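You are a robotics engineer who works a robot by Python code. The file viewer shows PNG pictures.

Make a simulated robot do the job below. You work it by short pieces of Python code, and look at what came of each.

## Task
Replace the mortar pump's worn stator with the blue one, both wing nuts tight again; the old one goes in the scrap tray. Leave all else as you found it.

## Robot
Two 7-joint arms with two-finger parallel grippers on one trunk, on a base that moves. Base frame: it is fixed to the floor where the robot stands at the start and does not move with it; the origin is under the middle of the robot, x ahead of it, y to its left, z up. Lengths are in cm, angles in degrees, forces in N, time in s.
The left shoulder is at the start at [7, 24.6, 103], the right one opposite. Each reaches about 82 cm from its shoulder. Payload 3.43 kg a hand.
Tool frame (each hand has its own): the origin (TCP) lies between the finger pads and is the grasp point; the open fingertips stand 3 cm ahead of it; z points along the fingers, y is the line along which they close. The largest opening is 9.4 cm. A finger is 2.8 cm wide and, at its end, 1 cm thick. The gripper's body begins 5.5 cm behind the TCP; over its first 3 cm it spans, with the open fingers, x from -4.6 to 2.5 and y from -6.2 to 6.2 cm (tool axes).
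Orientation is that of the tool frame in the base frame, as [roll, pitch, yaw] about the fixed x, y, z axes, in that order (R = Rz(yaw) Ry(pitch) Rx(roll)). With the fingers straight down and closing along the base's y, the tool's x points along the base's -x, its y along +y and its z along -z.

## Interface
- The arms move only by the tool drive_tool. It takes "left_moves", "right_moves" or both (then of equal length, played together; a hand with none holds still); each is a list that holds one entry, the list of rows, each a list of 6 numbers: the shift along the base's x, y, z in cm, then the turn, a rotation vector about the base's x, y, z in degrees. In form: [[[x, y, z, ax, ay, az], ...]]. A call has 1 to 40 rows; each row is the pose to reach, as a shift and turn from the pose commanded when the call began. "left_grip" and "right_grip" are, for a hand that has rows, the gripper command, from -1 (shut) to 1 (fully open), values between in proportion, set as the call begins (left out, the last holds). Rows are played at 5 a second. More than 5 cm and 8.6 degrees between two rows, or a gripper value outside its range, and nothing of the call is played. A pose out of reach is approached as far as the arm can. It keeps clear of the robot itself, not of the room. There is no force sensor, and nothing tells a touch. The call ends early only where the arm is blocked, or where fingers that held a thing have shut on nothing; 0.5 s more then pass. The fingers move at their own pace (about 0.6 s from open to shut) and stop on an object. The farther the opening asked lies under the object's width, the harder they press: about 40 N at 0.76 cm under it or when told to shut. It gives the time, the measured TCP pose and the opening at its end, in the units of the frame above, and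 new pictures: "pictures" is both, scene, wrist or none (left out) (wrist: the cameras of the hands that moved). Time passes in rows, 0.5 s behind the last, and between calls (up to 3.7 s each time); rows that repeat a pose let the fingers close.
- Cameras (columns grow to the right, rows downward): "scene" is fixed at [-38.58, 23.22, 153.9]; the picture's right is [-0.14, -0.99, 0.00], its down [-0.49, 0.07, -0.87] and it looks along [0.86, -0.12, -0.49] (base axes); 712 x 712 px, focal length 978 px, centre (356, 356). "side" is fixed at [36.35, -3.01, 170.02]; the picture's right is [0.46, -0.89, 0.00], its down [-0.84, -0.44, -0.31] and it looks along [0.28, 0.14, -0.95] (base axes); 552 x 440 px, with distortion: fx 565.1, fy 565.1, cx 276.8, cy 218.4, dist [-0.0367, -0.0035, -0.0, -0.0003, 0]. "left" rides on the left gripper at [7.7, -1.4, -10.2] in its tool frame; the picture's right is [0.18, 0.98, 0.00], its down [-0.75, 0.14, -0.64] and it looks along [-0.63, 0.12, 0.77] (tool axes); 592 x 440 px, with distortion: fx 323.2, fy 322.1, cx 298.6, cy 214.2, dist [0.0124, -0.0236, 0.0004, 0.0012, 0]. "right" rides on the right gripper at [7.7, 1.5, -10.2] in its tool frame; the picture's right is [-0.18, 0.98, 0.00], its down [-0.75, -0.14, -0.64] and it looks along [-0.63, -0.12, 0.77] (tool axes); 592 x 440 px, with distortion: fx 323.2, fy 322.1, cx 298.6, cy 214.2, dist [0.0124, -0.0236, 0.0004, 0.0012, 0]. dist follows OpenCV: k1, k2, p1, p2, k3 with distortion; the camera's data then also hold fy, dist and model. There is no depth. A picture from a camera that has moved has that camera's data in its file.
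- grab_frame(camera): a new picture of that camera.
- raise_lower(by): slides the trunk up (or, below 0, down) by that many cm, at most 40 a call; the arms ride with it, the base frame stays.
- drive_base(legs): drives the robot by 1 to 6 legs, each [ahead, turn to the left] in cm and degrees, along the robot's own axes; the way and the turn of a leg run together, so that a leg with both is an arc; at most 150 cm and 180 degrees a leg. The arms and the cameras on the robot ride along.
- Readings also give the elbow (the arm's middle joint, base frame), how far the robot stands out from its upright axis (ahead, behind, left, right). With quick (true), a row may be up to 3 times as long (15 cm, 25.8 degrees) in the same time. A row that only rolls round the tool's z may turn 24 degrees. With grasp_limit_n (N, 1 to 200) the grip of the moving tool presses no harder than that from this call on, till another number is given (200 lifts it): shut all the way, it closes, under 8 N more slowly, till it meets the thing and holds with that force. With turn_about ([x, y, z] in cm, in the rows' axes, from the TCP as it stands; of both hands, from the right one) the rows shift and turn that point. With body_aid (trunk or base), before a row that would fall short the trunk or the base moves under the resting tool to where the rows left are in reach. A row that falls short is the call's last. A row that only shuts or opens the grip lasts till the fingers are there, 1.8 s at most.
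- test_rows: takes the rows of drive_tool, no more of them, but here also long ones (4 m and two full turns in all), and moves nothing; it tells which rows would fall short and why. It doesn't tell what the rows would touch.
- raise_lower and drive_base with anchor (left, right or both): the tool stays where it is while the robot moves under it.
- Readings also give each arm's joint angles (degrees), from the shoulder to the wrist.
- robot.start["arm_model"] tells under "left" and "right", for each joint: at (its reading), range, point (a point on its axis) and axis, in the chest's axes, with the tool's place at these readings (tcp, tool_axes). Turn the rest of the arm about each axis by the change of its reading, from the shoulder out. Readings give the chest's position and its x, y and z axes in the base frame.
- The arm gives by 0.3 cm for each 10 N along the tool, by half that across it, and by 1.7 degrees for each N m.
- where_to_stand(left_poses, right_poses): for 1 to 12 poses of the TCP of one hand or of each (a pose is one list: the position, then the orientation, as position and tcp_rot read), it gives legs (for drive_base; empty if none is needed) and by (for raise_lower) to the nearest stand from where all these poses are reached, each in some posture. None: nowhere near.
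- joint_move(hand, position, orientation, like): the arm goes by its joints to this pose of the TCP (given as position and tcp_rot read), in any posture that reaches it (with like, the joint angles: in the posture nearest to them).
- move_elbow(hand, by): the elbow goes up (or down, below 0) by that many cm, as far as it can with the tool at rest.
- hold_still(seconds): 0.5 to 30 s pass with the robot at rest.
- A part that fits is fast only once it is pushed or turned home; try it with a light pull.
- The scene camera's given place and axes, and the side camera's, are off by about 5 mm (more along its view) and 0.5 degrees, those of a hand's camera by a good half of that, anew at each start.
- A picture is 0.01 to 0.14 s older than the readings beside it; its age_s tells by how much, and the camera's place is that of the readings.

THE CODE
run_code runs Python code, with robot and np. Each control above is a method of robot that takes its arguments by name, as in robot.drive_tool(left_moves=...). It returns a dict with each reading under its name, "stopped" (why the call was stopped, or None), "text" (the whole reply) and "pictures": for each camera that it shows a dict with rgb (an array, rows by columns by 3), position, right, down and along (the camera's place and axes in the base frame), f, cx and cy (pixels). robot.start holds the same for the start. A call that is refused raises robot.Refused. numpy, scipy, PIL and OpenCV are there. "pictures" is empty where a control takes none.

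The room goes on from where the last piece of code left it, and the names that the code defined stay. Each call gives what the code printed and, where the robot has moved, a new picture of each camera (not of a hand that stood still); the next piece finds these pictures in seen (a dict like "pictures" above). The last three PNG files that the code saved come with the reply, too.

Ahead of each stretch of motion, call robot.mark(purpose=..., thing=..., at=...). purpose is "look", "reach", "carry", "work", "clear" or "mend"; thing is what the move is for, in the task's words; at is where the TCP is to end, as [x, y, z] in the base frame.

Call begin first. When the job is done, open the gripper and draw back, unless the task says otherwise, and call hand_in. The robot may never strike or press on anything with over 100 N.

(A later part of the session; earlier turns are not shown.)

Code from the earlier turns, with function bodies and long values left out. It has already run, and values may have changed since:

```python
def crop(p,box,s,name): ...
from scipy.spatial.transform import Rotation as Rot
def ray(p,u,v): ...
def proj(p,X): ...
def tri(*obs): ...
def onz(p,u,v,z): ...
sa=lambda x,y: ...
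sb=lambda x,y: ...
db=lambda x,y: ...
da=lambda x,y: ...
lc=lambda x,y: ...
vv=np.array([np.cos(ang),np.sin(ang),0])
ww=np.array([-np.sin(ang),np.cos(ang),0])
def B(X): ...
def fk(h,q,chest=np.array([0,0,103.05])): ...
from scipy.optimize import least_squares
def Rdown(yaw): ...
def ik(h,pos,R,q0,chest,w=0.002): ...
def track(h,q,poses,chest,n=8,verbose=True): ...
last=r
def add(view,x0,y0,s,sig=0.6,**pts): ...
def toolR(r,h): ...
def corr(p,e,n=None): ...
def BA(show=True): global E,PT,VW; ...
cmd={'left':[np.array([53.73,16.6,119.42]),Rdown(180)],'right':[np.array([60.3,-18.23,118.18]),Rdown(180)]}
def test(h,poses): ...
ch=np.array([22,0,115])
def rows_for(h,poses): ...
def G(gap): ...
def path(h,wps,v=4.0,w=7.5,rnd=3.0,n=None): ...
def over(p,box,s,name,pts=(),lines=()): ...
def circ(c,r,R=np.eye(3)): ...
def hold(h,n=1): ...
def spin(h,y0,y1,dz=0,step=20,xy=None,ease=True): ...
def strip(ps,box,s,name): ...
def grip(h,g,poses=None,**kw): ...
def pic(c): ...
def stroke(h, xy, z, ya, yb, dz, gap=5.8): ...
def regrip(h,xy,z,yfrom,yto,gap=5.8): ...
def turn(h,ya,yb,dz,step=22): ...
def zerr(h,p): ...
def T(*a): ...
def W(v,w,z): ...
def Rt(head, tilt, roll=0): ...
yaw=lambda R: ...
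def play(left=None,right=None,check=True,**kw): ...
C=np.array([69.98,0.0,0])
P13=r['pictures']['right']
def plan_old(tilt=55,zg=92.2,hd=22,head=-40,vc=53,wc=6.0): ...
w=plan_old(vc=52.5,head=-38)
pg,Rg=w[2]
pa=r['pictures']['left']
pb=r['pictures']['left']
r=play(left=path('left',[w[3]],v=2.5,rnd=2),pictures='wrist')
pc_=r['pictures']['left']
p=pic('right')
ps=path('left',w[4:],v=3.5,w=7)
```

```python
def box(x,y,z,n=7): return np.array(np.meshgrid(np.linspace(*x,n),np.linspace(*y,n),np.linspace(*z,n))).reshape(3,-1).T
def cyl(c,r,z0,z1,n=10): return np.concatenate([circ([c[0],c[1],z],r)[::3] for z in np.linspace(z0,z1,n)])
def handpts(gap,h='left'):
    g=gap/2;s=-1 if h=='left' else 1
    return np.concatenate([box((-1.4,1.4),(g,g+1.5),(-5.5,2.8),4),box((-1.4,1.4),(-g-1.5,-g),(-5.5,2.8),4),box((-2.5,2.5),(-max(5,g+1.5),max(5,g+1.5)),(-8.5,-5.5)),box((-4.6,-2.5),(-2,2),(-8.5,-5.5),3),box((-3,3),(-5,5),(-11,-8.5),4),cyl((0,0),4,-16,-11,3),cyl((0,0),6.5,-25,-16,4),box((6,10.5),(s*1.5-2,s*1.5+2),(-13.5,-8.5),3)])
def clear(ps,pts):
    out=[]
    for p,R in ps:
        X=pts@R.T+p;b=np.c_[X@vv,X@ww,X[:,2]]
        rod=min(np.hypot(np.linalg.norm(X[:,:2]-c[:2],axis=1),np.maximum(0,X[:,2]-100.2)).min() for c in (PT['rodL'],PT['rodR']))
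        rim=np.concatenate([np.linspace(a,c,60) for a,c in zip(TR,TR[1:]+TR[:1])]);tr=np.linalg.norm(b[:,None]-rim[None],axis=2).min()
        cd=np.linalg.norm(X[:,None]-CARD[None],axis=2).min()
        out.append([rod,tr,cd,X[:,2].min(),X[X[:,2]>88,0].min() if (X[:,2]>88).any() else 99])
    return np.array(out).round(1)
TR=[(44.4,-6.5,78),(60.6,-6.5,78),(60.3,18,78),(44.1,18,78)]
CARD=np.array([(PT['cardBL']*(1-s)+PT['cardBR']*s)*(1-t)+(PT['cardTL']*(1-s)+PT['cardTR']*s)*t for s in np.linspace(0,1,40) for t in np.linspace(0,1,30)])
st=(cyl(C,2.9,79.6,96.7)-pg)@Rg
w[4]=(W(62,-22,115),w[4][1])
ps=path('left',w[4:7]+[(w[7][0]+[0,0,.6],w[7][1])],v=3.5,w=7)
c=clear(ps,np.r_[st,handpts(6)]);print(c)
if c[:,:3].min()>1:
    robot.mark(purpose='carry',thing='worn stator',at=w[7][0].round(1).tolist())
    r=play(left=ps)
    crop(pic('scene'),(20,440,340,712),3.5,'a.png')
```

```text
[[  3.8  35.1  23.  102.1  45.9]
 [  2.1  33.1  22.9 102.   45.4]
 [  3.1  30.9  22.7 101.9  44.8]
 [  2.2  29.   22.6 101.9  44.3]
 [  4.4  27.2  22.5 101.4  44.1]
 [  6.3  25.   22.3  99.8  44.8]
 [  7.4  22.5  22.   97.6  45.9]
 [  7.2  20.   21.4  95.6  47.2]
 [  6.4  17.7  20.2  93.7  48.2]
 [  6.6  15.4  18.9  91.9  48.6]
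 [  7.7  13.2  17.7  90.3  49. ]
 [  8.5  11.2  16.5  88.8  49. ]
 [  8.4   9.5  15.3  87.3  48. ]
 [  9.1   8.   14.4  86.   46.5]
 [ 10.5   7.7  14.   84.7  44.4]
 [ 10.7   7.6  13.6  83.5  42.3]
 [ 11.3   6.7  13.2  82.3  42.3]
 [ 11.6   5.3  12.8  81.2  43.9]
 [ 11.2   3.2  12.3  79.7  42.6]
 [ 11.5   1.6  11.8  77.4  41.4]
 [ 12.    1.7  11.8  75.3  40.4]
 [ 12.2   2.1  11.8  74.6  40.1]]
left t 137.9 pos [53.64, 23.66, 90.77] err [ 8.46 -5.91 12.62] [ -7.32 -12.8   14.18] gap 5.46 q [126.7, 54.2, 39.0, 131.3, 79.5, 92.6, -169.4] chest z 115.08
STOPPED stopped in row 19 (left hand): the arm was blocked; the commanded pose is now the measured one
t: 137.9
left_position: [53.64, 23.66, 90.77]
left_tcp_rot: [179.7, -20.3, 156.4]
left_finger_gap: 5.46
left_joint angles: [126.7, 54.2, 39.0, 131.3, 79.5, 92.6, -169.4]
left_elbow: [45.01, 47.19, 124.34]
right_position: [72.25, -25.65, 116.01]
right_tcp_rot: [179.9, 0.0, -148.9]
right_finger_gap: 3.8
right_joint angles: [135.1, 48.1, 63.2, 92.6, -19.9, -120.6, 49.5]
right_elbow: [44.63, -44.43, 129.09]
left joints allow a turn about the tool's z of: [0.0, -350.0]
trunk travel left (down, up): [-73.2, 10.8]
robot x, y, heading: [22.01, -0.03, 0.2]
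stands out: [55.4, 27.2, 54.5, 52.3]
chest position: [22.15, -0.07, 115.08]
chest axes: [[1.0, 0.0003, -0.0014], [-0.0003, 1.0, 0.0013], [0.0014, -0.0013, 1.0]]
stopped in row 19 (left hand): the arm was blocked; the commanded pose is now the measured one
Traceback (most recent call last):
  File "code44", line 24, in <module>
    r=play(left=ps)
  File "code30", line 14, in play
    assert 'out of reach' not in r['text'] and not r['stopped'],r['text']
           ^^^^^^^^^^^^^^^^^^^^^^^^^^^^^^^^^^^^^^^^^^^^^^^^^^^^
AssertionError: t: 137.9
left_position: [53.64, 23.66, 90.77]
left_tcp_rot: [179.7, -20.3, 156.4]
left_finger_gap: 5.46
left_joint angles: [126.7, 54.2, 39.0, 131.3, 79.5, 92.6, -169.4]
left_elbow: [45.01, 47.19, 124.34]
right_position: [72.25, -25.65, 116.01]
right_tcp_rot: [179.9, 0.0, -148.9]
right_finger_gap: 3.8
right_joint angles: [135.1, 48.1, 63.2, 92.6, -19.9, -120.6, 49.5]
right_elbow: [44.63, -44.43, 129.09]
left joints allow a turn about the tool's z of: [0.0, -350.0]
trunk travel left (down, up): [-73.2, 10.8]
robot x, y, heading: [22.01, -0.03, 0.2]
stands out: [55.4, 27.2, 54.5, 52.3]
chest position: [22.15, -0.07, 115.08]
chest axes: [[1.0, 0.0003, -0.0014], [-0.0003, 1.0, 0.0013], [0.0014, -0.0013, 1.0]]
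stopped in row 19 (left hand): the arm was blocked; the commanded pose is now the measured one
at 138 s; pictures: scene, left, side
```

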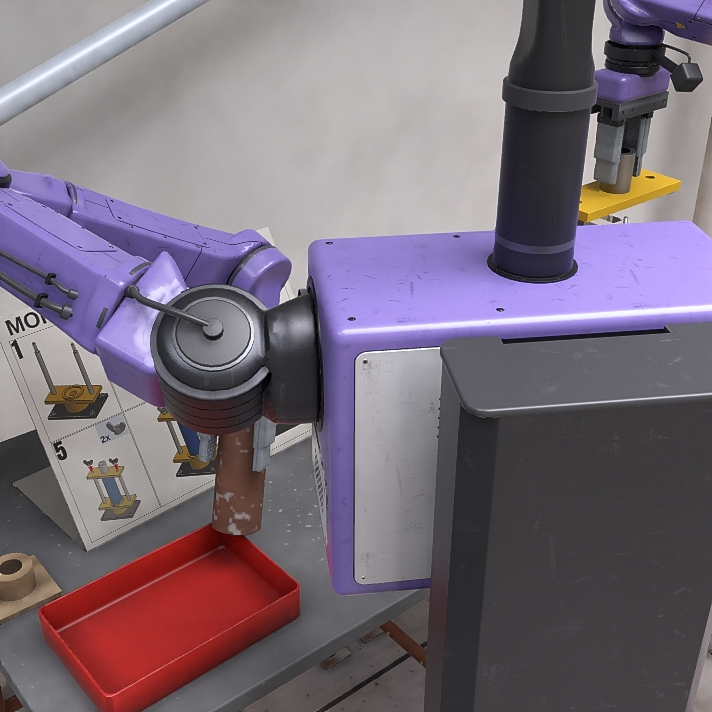

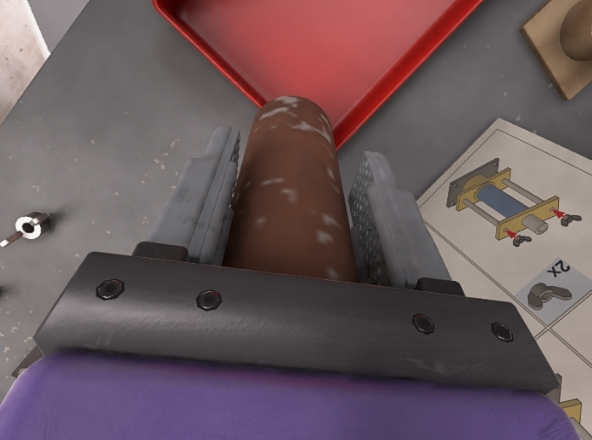

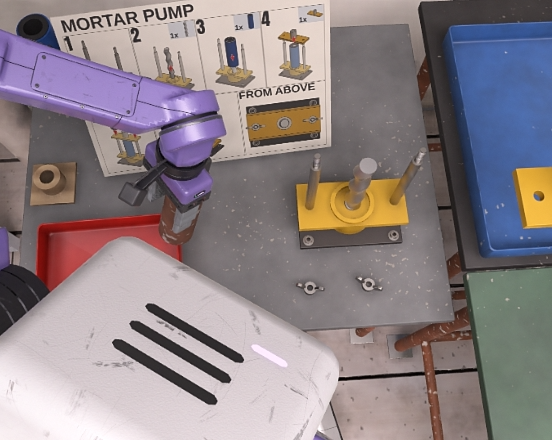

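```python
P16=dict(seen)
crop(P16['scene'],(180,400,320,560),7,'a.png')
crop(P16['side'],(130,160,230,260),10,'b.png')
crop(P16['left'],(130,60,470,310),4,'c.png')
```

```text
at 138 s; pictures: a.png, b.png, c.png
```

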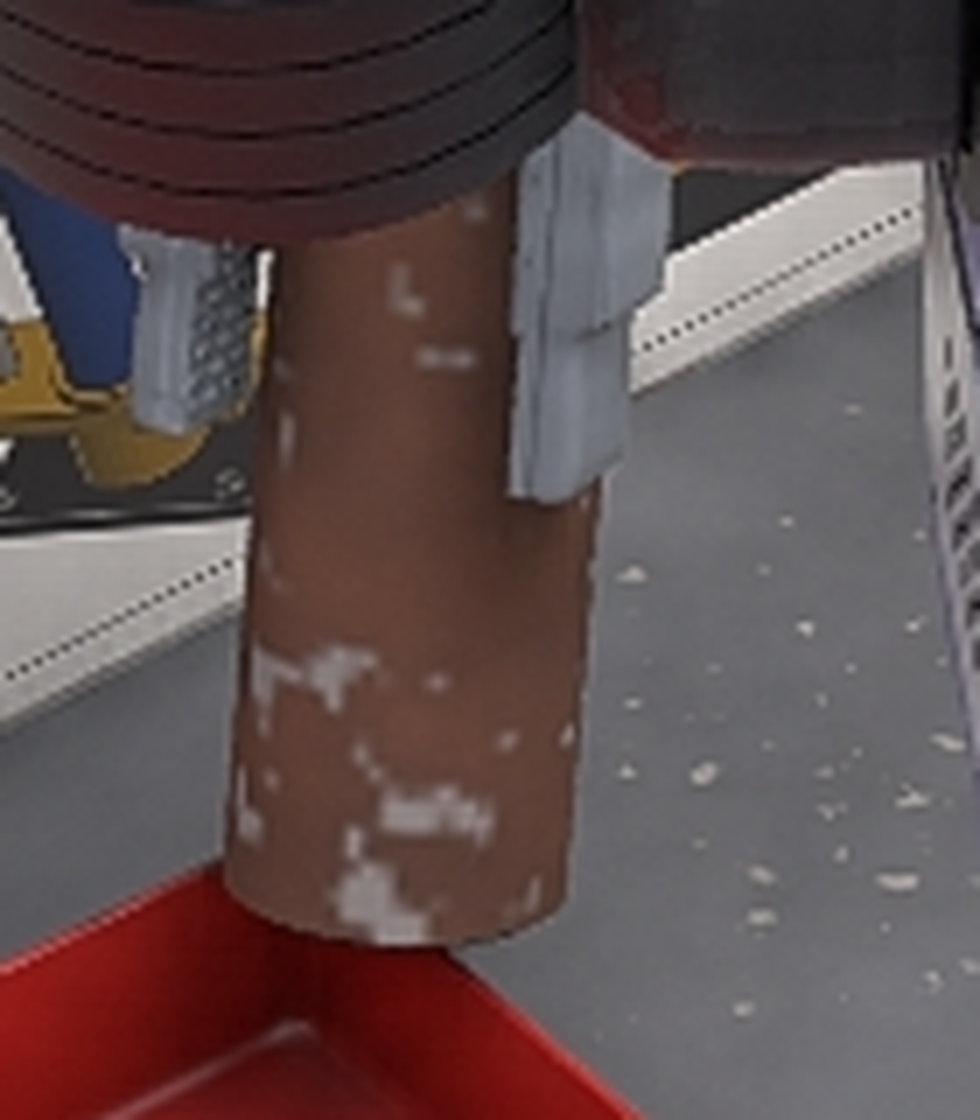

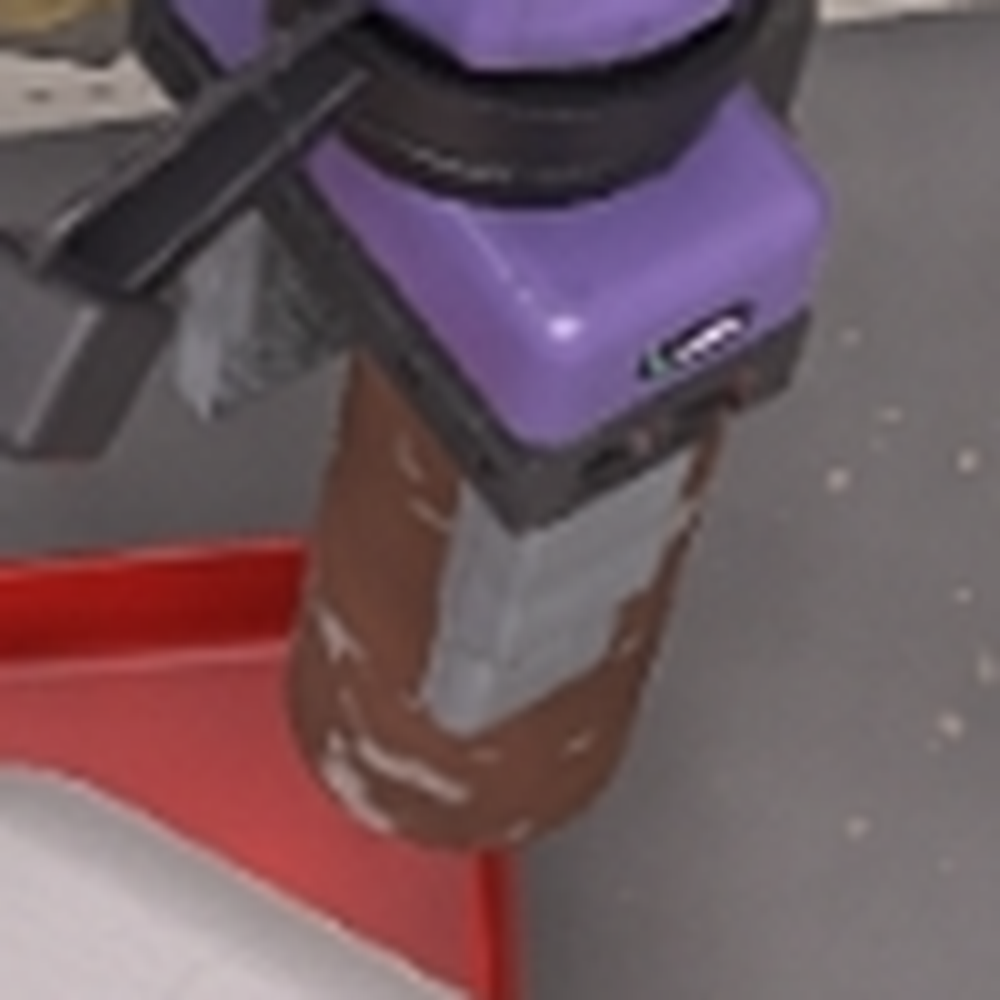

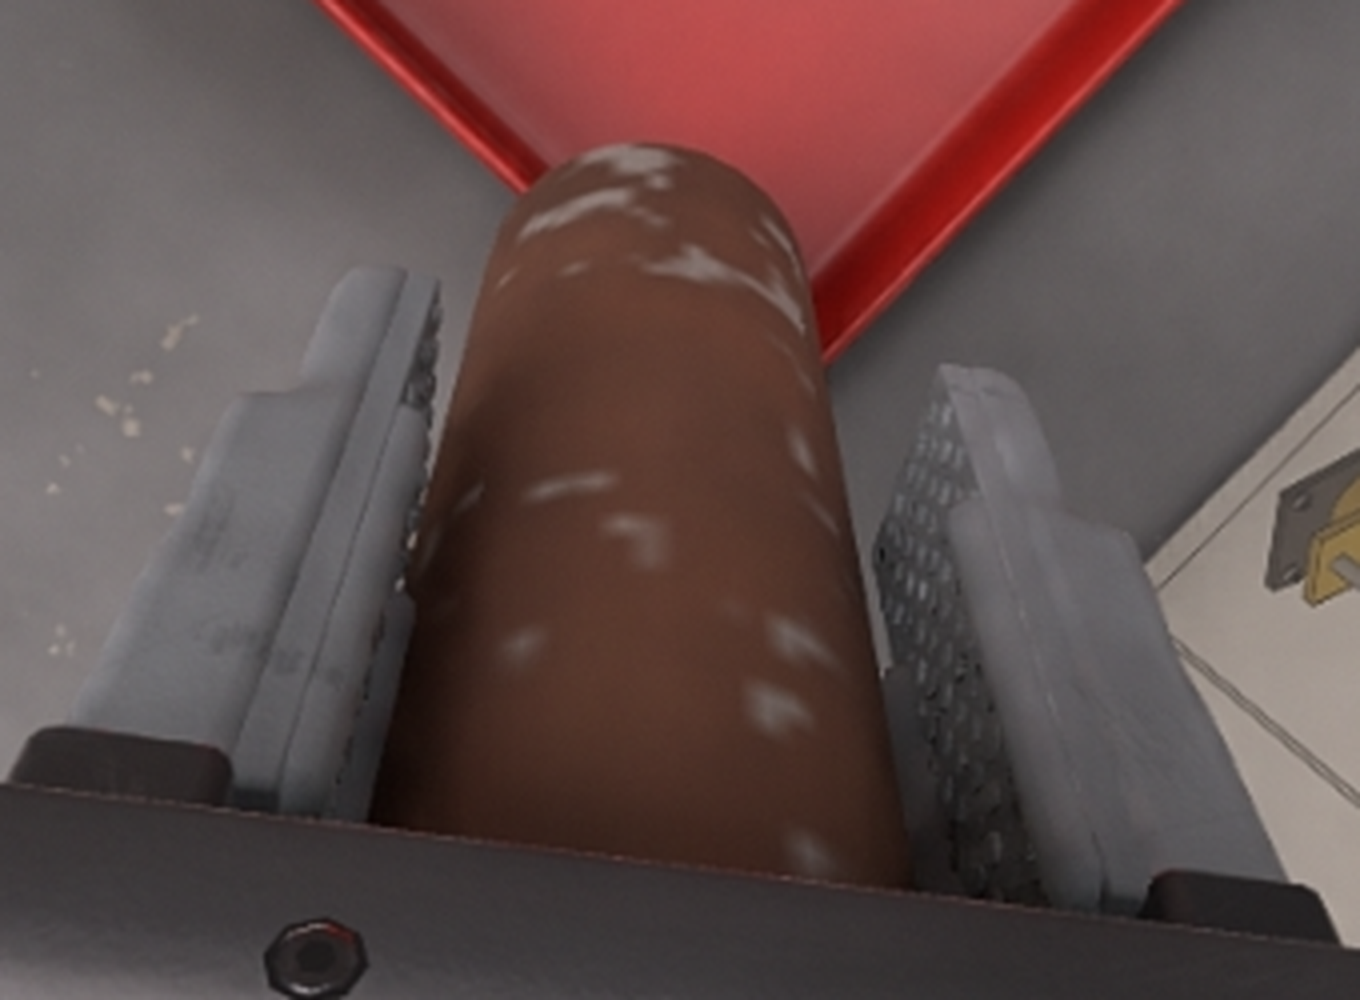

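```python
def fitcyl(sil,b0,a0,r0=2.85,fixr=False):
    def f(x):
        b=x[:3];a=np.array(a0,float)+x[3]*e1+x[4]*e2;a/=np.linalg.norm(a);r=r0 if fixr else x[5];res=[]
        for p,(x0,y0,s),side,arc in sil:
            for x_,y_ in side:
                o,d=ray(p,x0+x_/s,y0+y_/s);n=np.cross(d,a);res.append(abs((o-b)@n)/np.linalg.norm(n)-r)
            for x_,y_ in arc:
                o,d=ray(p,x0+x_/s,y0+y_/s);X=o+d*((b-o)@a)/(d@a);res.append((np.linalg.norm(X-b)-r)*.5)
        return np.array(res)
    e1=np.cross(a0,[.3,.9,.1]);e1/=np.linalg.norm(e1);e2=np.cross(a0,e1)
    r=least_squares(f,[*b0,0,0,r0]);a=np.array(a0)+r.x[3]*e1+r.x[4]*e2
    return r.x[:3],a/np.linalg.norm(a),r.x[5],r.fun.round(2)
cc=lambda P_,c:corr(P_[c],E[c])
b,a,rr,res=fitcyl([(cc(P16,'scene'),(180,400,7),[(275,260),(250,560),(226,860),(601,490),(585,700),(568,890)],[(300,932),(400,948),(500,940)]),
 (cc(P16,'side'),(130,160,10),[(358,350),(322,500),(292,660),(725,430),(672,600),(625,750)],[(330,795),(470,852),(570,820)]),
 (cc(P16,'left'),(130,60,4),[(485,280),(440,450),(372,810),(815,300),(850,510),(910,860)],[(540,178),(650,143),(760,185)])],[52,24,79],[0,0,1.])
print(b,B(b),a,rr,res)
p_,R_=cmd['left'];bt=(b-p_)@R_;at=a@R_;print('tool: bottom',bt.round(2),'axis',at.round(3),'top',(bt+17*at).round(2),'at z0',(bt-at*bt[2]/at[2]).round(2))
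```

```text
[52.13011529 24.24067615 79.16680088] [57.2 -5.9 79.2] [ 0.34625338 -0.14020735  0.92760471] 2.8865735526043776 [-0.13 -0.07 -0.04  0.03  0.04  0.01 -0.03  0.02 -0.01 -0.01  0.01 -0.09
 -0.05 -0.    0.04 -0.04 -0.03 -0.03 -0.06  0.06 -0.06  0.15  0.09  0.04
  0.04  0.08  0.09]
tool: bottom [-2.51 -0.13 11.44] axis [-0.028  0.015 -0.999] top [-2.99  0.13 -5.55] at z0 [-2.84  0.04  0.  ]
at 138 s; pictures: none, as the robot has not moved
```

```python
Rnow=cmd['left'][1].copy()
def tp(bw,R): return (np.array(bw)-R@bt,R)
Rm=Rot.from_euler('z',10,degrees=True).as_matrix()@Rnow
wp=[tp(b+[0,0,1.4],Rnow),tp(W(55.7,-1,80.3),Rm),tp(W(55.5,0,76.2),Rm)]
ps=path('left',wp,v=1.6,w=3,rnd=1);print(len(ps));t=test('left',ps)['text']
track('left',last['left_joint angles'],wp,ch)
if 'every row' in t:
    robot.mark(purpose='mend',thing='worn stator',at=wp[-1][0].round(1).tolist())
    r=play(left=ps)
```

```text
9
every row is in reach
[53.6 23.7 92.2] [ 129.   55.   39.  132.   81.   95. -171.] 0.0 elbow [ 45.  47. 125.]
[49.9 27.4 91.9] [ 139.   70.   28.  139.   72.  101. -168.] 0.0 elbow [ 38.  51. 122.]
[49.3 28.1 87.8] [ 133.   70.   25.  138.   68.   94. -165.] 0.0 elbow [ 39.  51. 120.]
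left t 141.0 pos [49.5, 28.08, 87.48] err [ 0.24 -0.03 -0.32] [0.8  0.12 0.02] gap 5.45 q [132.2, 68.9, 24.9, 137.5, 68.2, 93.0, -163.8] chest z 115.01
at 141 s; pictures: scene, left, side
```

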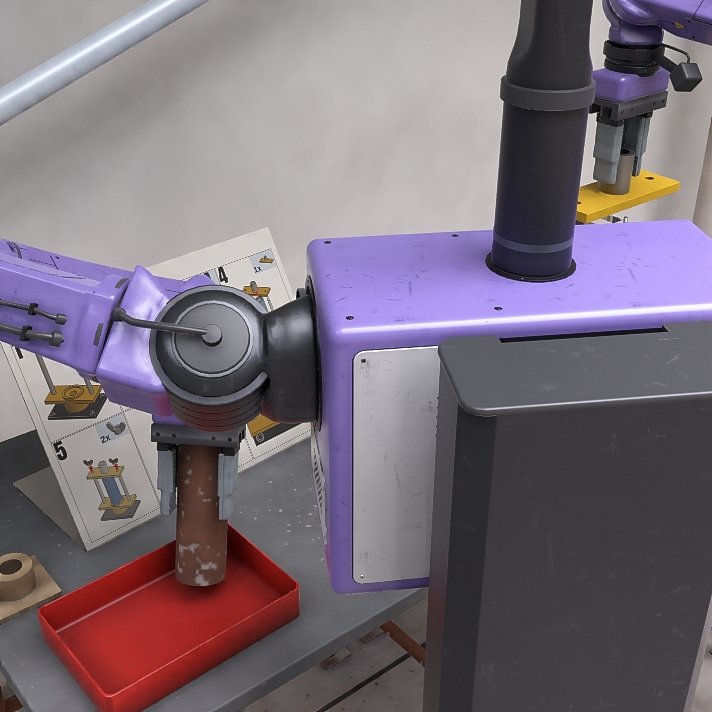

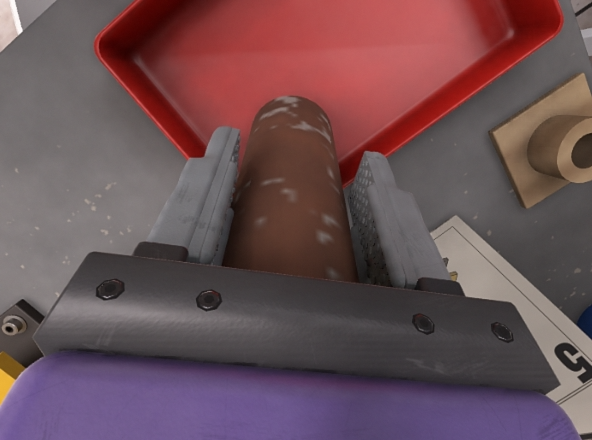

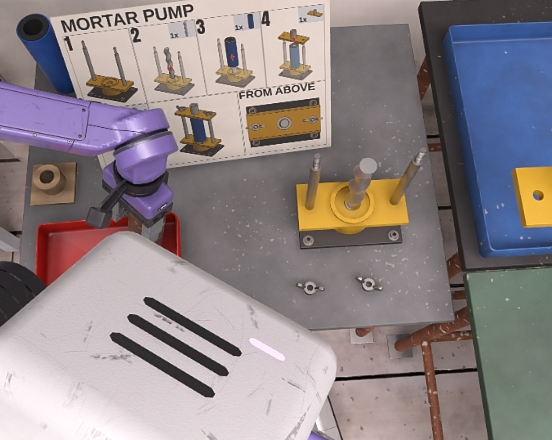

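```python
def upright(yw):
    R=Rdown(yw);a_=R@at;rv=np.cross(a_,[0,0,1]);return Rot.from_rotvec(rv).as_matrix()@R
for up in (8,10):
  for yw in (185,205):
    Ru=upright(yw);pu=tp(W(55.7,-1.5,74.0),Ru)[0];print(up,yw)
    track('left',last['left_joint angles'],[(cmd['left'][0],cmd['left'][1]),(pu+[0,0,.7],Ru),(pu,Ru),(pu+[1,0,2],Rt(yw-180,-4)),(pu+[9,0,11],Rt(yw-175,-4))],np.array([22,0,115+up]))
```

```text
8 185
[49.3 28.1 87.8] [ 114.   62.   28.  130.   66.   78. -157.] 0.0 elbow [ 43.  50. 127.]
[45.8 26.9 86.1] [ 109.   81.   22.  144.   28.   73. -122.] 0.89 elbow [ 35.  53. 122.]
[45.8 26.9 85.4] [  96.   84.   35.  144.   24.   75. -124.] 0.83 elbow [ 34.  53. 121.]
[46.8 26.9 87.4] [  97.   85.   41.  144.   36.   80. -134.] 0.37 elbow [ 34.  53. 121.]
[54.8 26.9 96.4] [ 110.   81.   54.  138.   55.   93. -141.] 0.0 elbow [ 36.  53. 124.]
8 205
[49.3 28.1 87.8] [ 114.   62.   28.  130.   66.   78. -157.] 0.0 elbow [ 43.  50. 127.]
[46.1 26.  86.1] [104.  77.  28. 144.  28.  74. -99.] 0.69 elbow [ 37.  53. 122.]
[46.1 26.  85.4] [  95.   80.   37.  144.   25.   76. -101.] 0.63 elbow [ 36.  53. 121.]
[47.1 26.  87.4] [  98.   83.   41.  143.   37.   78. -111.] 0.18 elbow [ 35.  53. 122.]
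[55.1 26.  96.4] [ 110.   79.   53.  138.   57.   91. -119.] 0.0 elbow [ 37.  53. 124.]
10 185
[49.3 28.1 87.8] [ 110.   60.   29.  128.   66.   75. -155.] 0.0 elbow [ 45.  49. 128.]
[45.8 26.9 86.1] [ 106.   78.   22.  143.   24.   69. -117.] 0.0 elbow [ 37.  53. 124.]
[45.8 26.9 85.4] [ 104.   76.   23.  142.   24.   68. -115.] 0.0 elbow [ 37.  52. 124.]
[46.8 26.9 87.4] [ 110.   77.   24.  141.   38.   71. -125.] 0.0 elbow [ 37.  53. 125.]
[54.8 26.9 96.4] [ 124.   76.   35.  137.   59.   84. -136.] 0.0 elbow [ 38.  52. 128.]
10 205
[49.3 28.1 87.8] [ 110.   60.   29.  128.   66.   75. -155.] 0.0 elbow [ 45.  49. 128.]
[46.1 26.  86.1] [100.  75.  28. 142.  25.  71. -95.] 0.0 elbow [ 38.  52. 124.]
[46.1 26.  85.4] [ 99.  73.  29. 141.  25.  69. -93.] 0.0 elbow [ 39.  52. 124.]
[47.1 26.  87.4] [ 105.   77.   30.  141.   38.   70. -105.] 0.0 elbow [ 37.  53. 124.]
[55.1 26.  96.4] [ 118.   76.   41.  136.   59.   83. -116.] 0.0 elbow [ 38.  52. 127.]
at 141 s; pictures: none, as the robot has not moved
```

```python
S2=dict(VW['S']);S2['position']=S2['position']+[22,0,12]
hd_=tri((S2,590,33),(VW['D'],125,238));print(hd_)
if hd_[0][2]<158:
    r=robot.raise_lower(by=10,anchor='left');last=r;print(r['text'])
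```

```text
(array([ 37.53,   2.22, 154.32]), [0.35, 0.35])
t: 143.2
left_position: [49.47, 28.23, 87.35]
left_tcp_rot: [178.9, -20.6, 166.7]
left_finger_gap: 5.45
left_joint angles: [108.3, 59.4, 29.5, 127.1, 65.5, 74.1, -153.6]
left_elbow: [44.97, 48.83, 127.95]
right_position: [72.42, -25.55, 125.79]
right_tcp_rot: [179.9, -0.1, -148.9]
right_finger_gap: 3.8
right_joint angles: [134.3, 48.6, 64.1, 92.8, -20.2, -121.0, 49.9]
right_elbow: [45.06, -44.81, 138.89]
trunk travel left (down, up): [-83.2, 0.8]
robot x, y, heading: [22.01, -0.03, 0.2]
stands out: [55.5, 27.2, 56.7, 52.3]
chest position: [22.32, -0.02, 125.09]
chest axes: [[1.0, 0.0, -0.0023], [0.0, 1.0, 0.0003], [0.0023, -0.0003, 1.0]]
at 143 s; pictures: scene, right, side
```

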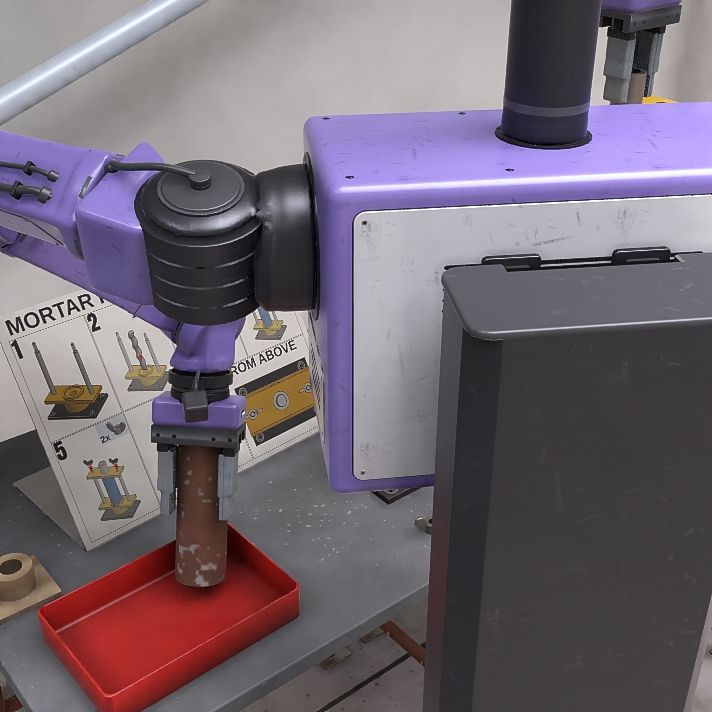

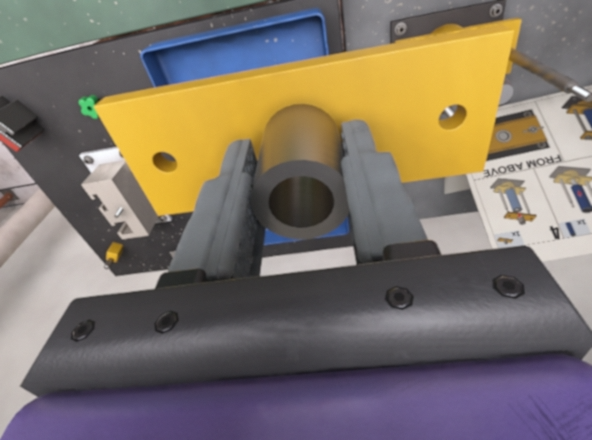

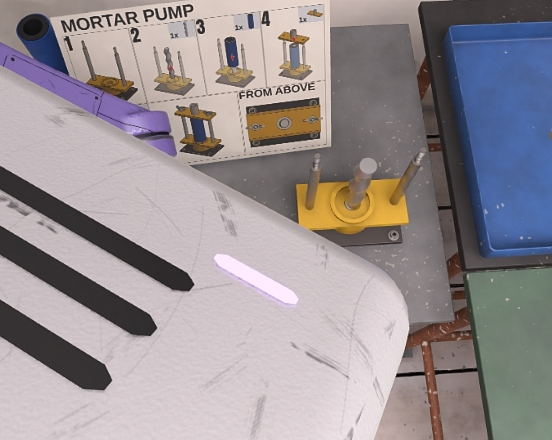

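```python
P17=dict(seen);ch=np.array([22.2,0,125])
cmd['right'][0]=cmd['right'][0]+[0,0,10]
cmd['left']=[np.array([49.48,28.17,87.40]),toolR(last,'left')]
Ru=upright(195);pu=tp(W(55.3,-1.0,73.95),Ru)[0]
ps=path('left',[(pu+[0,0,1.0],Ru)],v=2,w=5,rnd=1)+[(pu+[0,0,.4],Ru),(pu,Ru)]
robot.mark(purpose='carry',thing='worn stator',at=pu.round(1).tolist())
r=play(left=ps,pictures='both');P18=r['pictures']
bw=np.array(r['left_position'])+toolR(r,'left')@bt
over(corr(P18['scene'],E['scene']),(130,420,290,640),5,'a.png',lines=[circ([*bw[:2],z],2.88) for z in (73.95,82,90.95)])
```

```text
left t 146.1 pos [45.12, 26.59, 85.85] err [-0.17 -0.09  0.53] [ 0.3   0.11 -0.18] gap 5.45 q [103.1, 76.1, 23.2, 143.1, 22.5, 69.8, -104.3] chest z 125.22
at 146 s; pictures: scene, left, side, a.png
```

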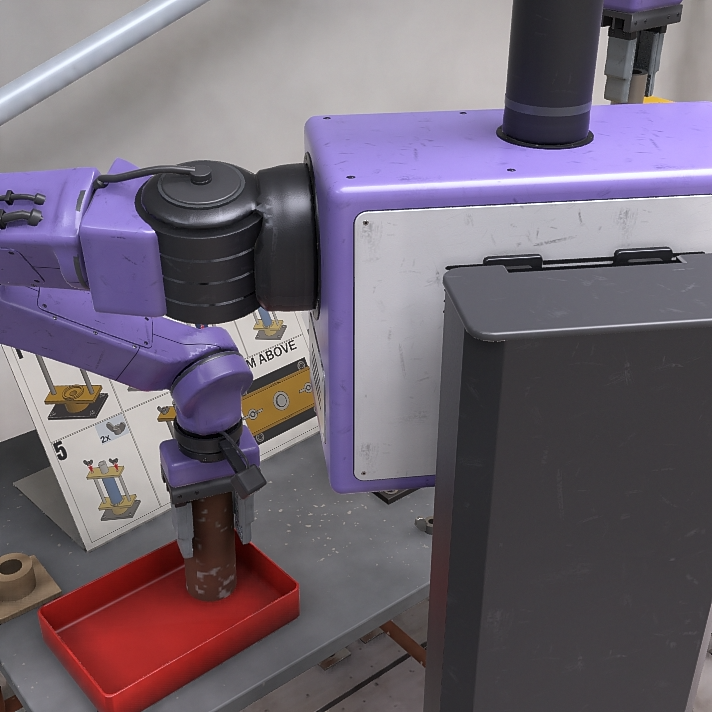

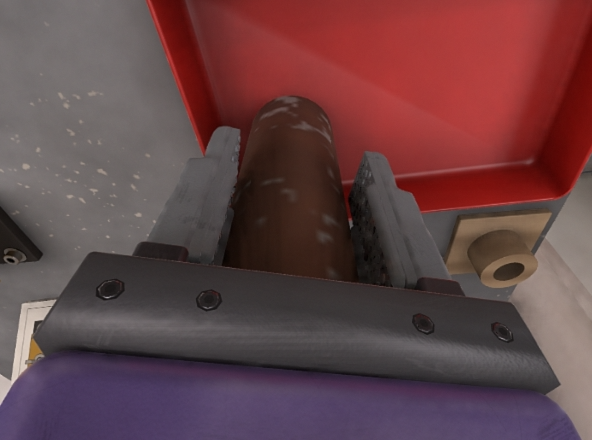

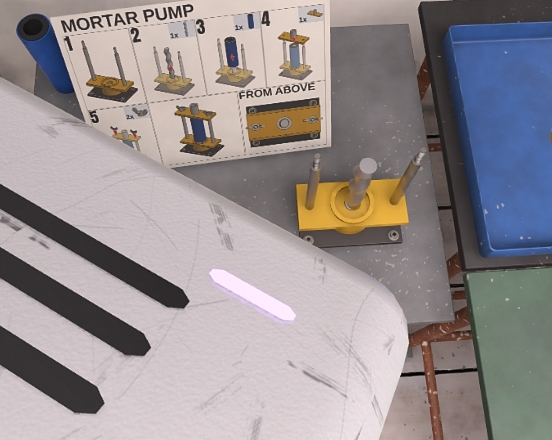

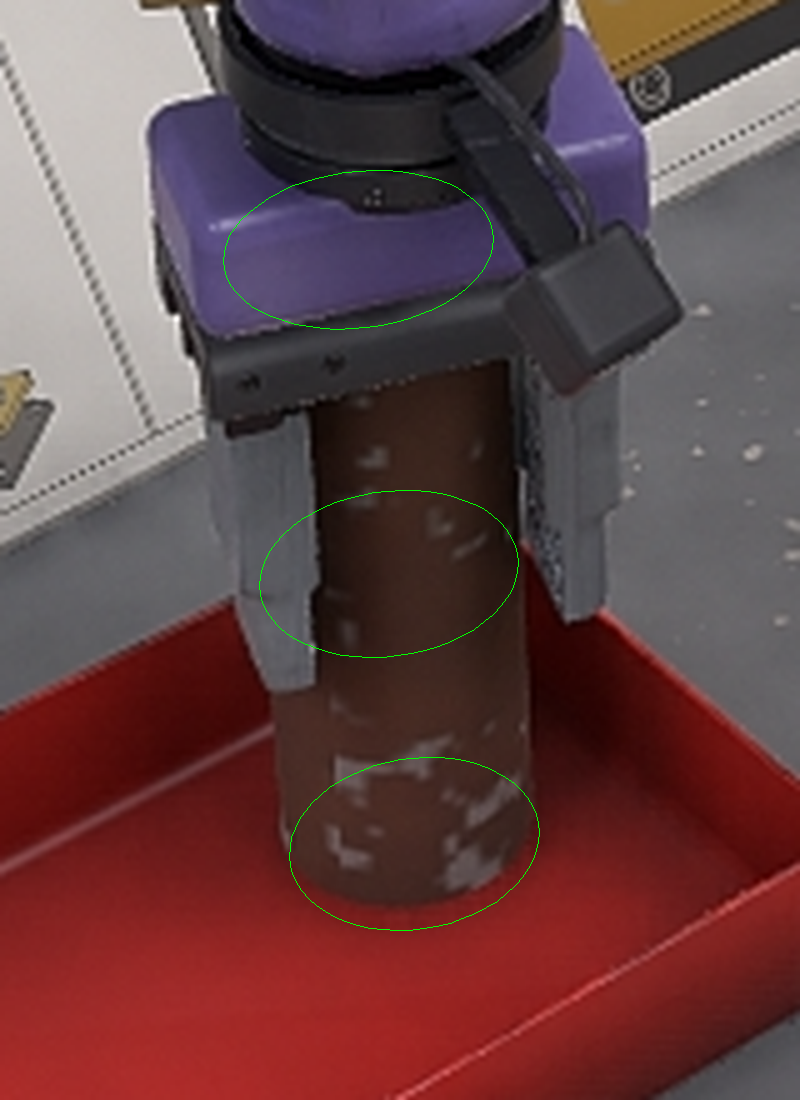

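```python
robot.mark(purpose='clear',thing='worn stator',at=(pu+[8.7,2.3,12]).round(1).tolist())
r=play(left=[(pu+[0,0,.3],Ru),(pu+[0,0,.45],Ru)],lg=1,pictures='both')
crop(r['pictures']['scene'],(130,420,290,640),5,'a.png')
d15=np.array([np.cos(np.radians(15)),np.sin(np.radians(15)),0])
blue=PT['blue'].copy();print(blue,PT['cardTL'])
wl=[(pu+d15*2+[0,0,2.8],Rt(15,-3)),(pu+d15*9+[0,0,12],Rt(15,-4)),(np.array([60,38,107.]),Rdown(235)),(np.array([*blue[:2],108]),Rdown(300))]
parkF=W(53,-17.5,0)
wr=[(W(52,-30,114),Rdown(265)),(parkF+[0,0,108],Rdown(301)),(parkF+[0,0,81.5],Rdown(301))]
pl=path('left',wl,rnd=2);pr=path('right',wr);print(len(pl),len(pr))
n=max(len(pl),len(pr)+4);pr=hold('right',n-len(pr))+pr;pl=pl+[pl[-1]]*(n-len(pl))
print(robot.test_rows(left_moves=rows_for('left',pl),right_moves=rows_for('right',pr))['text'])
fl=box((-3.5,3.5),(-9.3,9.3),(4.5,6.4),9)
print(np.c_[clear(pl,handpts(9.4)),clear(pr,np.r_[fl,handpts(3.8,'right')]),[round(np.linalg.norm(a[0][:2]-b[0][:2])) for a,b in zip(pl,pr)]])
```

```text
left t 146.8 pos [45.39, 26.4, 85.97] err [ 0.1  -0.28  0.2 ] [-0.18 -0.43 -0.1 ] gap 9.4 q [103.5, 77.0, 22.9, 143.3, 22.2, 69.3, -104.7] chest z 125.05
[69.62122536 60.31470054 90.75185671] [ 68.19415192  51.44607496 100.20465725]
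19 21
every row is in reach
[[ 22.    6.4  16.3  84.4  36.4  21.9  60.   44.2 119.6  61.5  59. ]
 [ 20.8   9.4  16.   87.4  39.   21.9  60.   44.2 119.6  61.5  58. ]
 [ 20.   12.6  15.7  90.6  41.4  21.9  60.   44.2 119.6  61.5  58. ]
 [ 19.6  15.6  15.4  93.6  43.7  21.9  60.   44.2 119.6  61.5  58. ]
 [ 20.5  17.9  15.3  95.8  45.3  21.2  58.7  43.7 119.1  61.1  57. ]
 [ 21.5  19.8  15.2  97.5  46.8  19.6  55.1  42.5 117.7  60.   55. ]
 [ 22.6  21.8  15.2  99.3  48.4  18.1  51.4  41.5 116.2  59.   53. ]
 [ 24.1  23.8  13.9 101.1  50.2  16.2  47.9  39.7 114.7  57.7  51. ]
 [ 26.   25.7  12.5 102.9  52.2  14.   44.5  36.9 113.2  56.   49. ]
 [ 28.1  27.2  10.8 104.2  53.8  11.7  41.2  33.4 111.7  54.3  47. ]
 [ 29.4  27.8   8.3 104.3  54.7  10.1  38.2  30.5 110.2  52.8  46. ]
 [ 31.1  28.5   6.  104.5  55.9   9.3  35.2  28.2 108.7  51.4  45. ]
 [ 33.3  29.3   4.6 104.6  57.1   7.3  32.8  26.6 107.3  50.3  45. ]
 [ 35.9  30.3   4.5 104.7  58.2   5.9  30.8  25.2 106.   49.   45. ]
 [ 38.3  31.4   4.8 104.8  59.3   4.6  29.1  24.1 104.8  47.6  46. ]
 [ 40.8  32.6   6.3 104.9  60.3   4.   27.3  23.1 103.5  46.3  47. ]
 [ 43.7  34.    6.8 105.   61.3   6.1  25.7  22.2 102.3  45.3  48. ]
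 [ 46.8  35.6   7.1 105.1  62.4   7.6  23.   20.9  99.8  44.7  49. ]
 [ 48.5  36.4   7.5 105.2  63.    7.7  19.4  18.9  95.9  44.7  51. ]
 [ 48.5  36.4   7.5 105.2  63.    7.7  15.8  16.8  91.9  44.7  51. ]
 [ 48.5  36.4   7.5 105.2  63.    7.   12.5  14.8  88.   44.7  51. ]
 [ 48.5  36.4   7.5 105.2  63.    6.5   9.6  12.8  84.   48.   51. ]
 [ 48.5  36.4   7.5 105.2  63.    6.5   7.8  10.7  80.1  48.   51. ]
 [ 48.5  36.4   7.5 105.2  63.    6.5   7.5   9.4  76.4  48.   51. ]
 [ 48.5  36.4   7.5 105.2  63.    6.5   7.5   9.2  75.1  48.   51. ]]
at 147 s; pictures: scene, left, side, a.png
```

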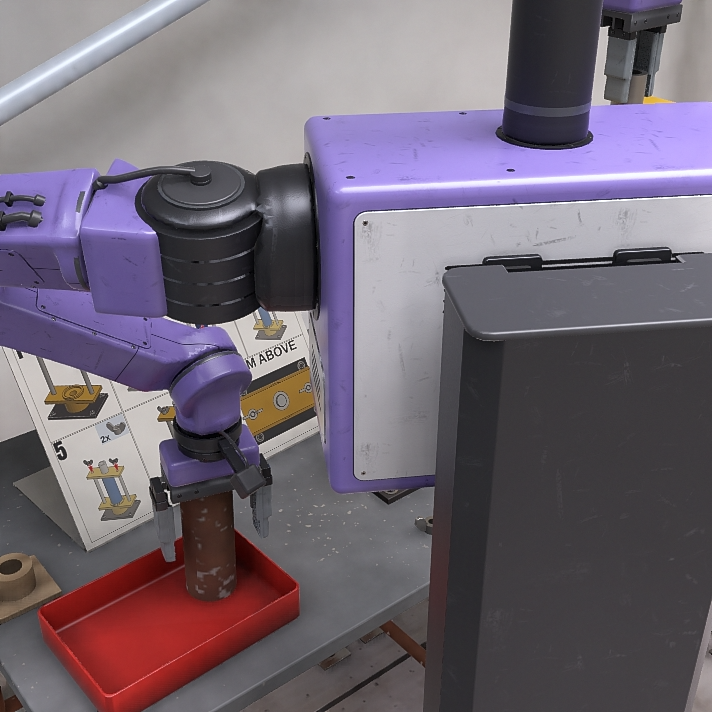

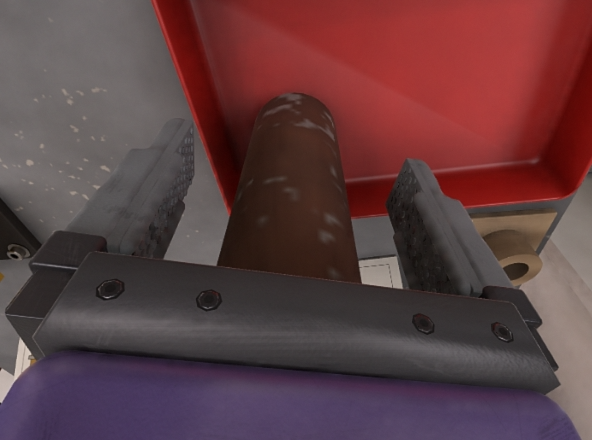

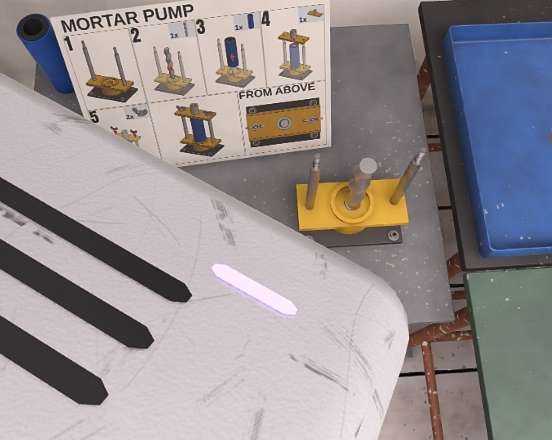

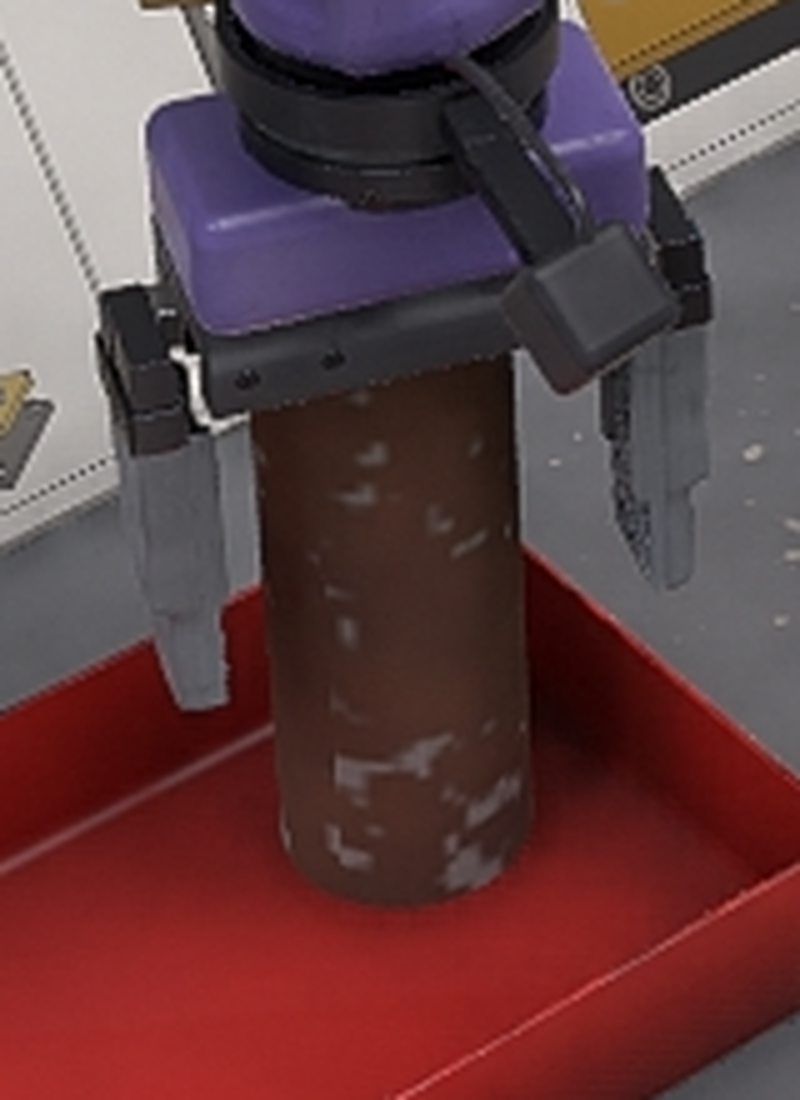

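```python
robot.mark(purpose='reach',thing='blue stator',at=[69.6,60.3,87.3])
r=play(left=pl,right=pr,pictures='both');P19=r['pictures'];P19['side']=pic('side');print(r['text'])
over(corr(P19['left'],E['left']),(100,0,500,280),3.3,'a.png',pts=[PT['cardTL']],lines=[circ(blue,2.88),circ([*blue[:2],73.7],2.88)])
strip([P13,P19['right']],(60,0,560,300),1.4,'b.png')
```

```text
left t 153.2 pos [69.59, 60.35, 107.83] err [-0.03  0.04 -0.17] [ 0.5  -0.06  0.1 ] gap 9.4 q [131.8, 76.9, 41.2, 72.9, 68.3, 102.6, -100.2] chest z 125.12
right t 153.2 pos [54.39, 12.03, 81.37] err [-0.1  -0.08 -0.13] [-0.05  0.09  0.2 ] gap 3.8 q [73.2, -8.2, 62.8, 82.4, -83.6, -75.9, -1.7] chest z 125.12
t: 153.2
left_position: [69.59, 60.35, 107.83]
left_tcp_rot: [-179.7, 0.4, -59.9]
left_finger_gap: 9.4
left_joint angles: [131.8, 76.9, 41.2, 72.9, 68.3, 102.6, -100.2]
left_elbow: [36.77, 52.27, 129.33]
right_position: [54.39, 12.03, 81.37]
right_tcp_rot: [179.9, 0.0, -58.8]
right_finger_gap: 3.8
right_joint angles: [73.2, -8.2, 62.8, 82.4, -83.6, -75.9, -1.7]
right_elbow: [55.63, -17.78, 115.52]
left joints allow a turn about the tool's z of: [70.0, -270.0]
right joints allow a turn about the tool's z of: [180.0, -170.0]
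trunk travel left (down, up): [-83.2, 0.8]
robot x, y, heading: [22.01, -0.03, 0.2]
stands out: [55.2, 27.2, 66.2, 30.9]
chest position: [22.17, 0.03, 125.12]
chest axes: [[1.0, 0.0, -0.0011], [0.0, 1.0, -0.0005], [0.0011, 0.0005, 1.0]]
at 153 s; pictures: scene, right, left, side, a.png, b.png
```

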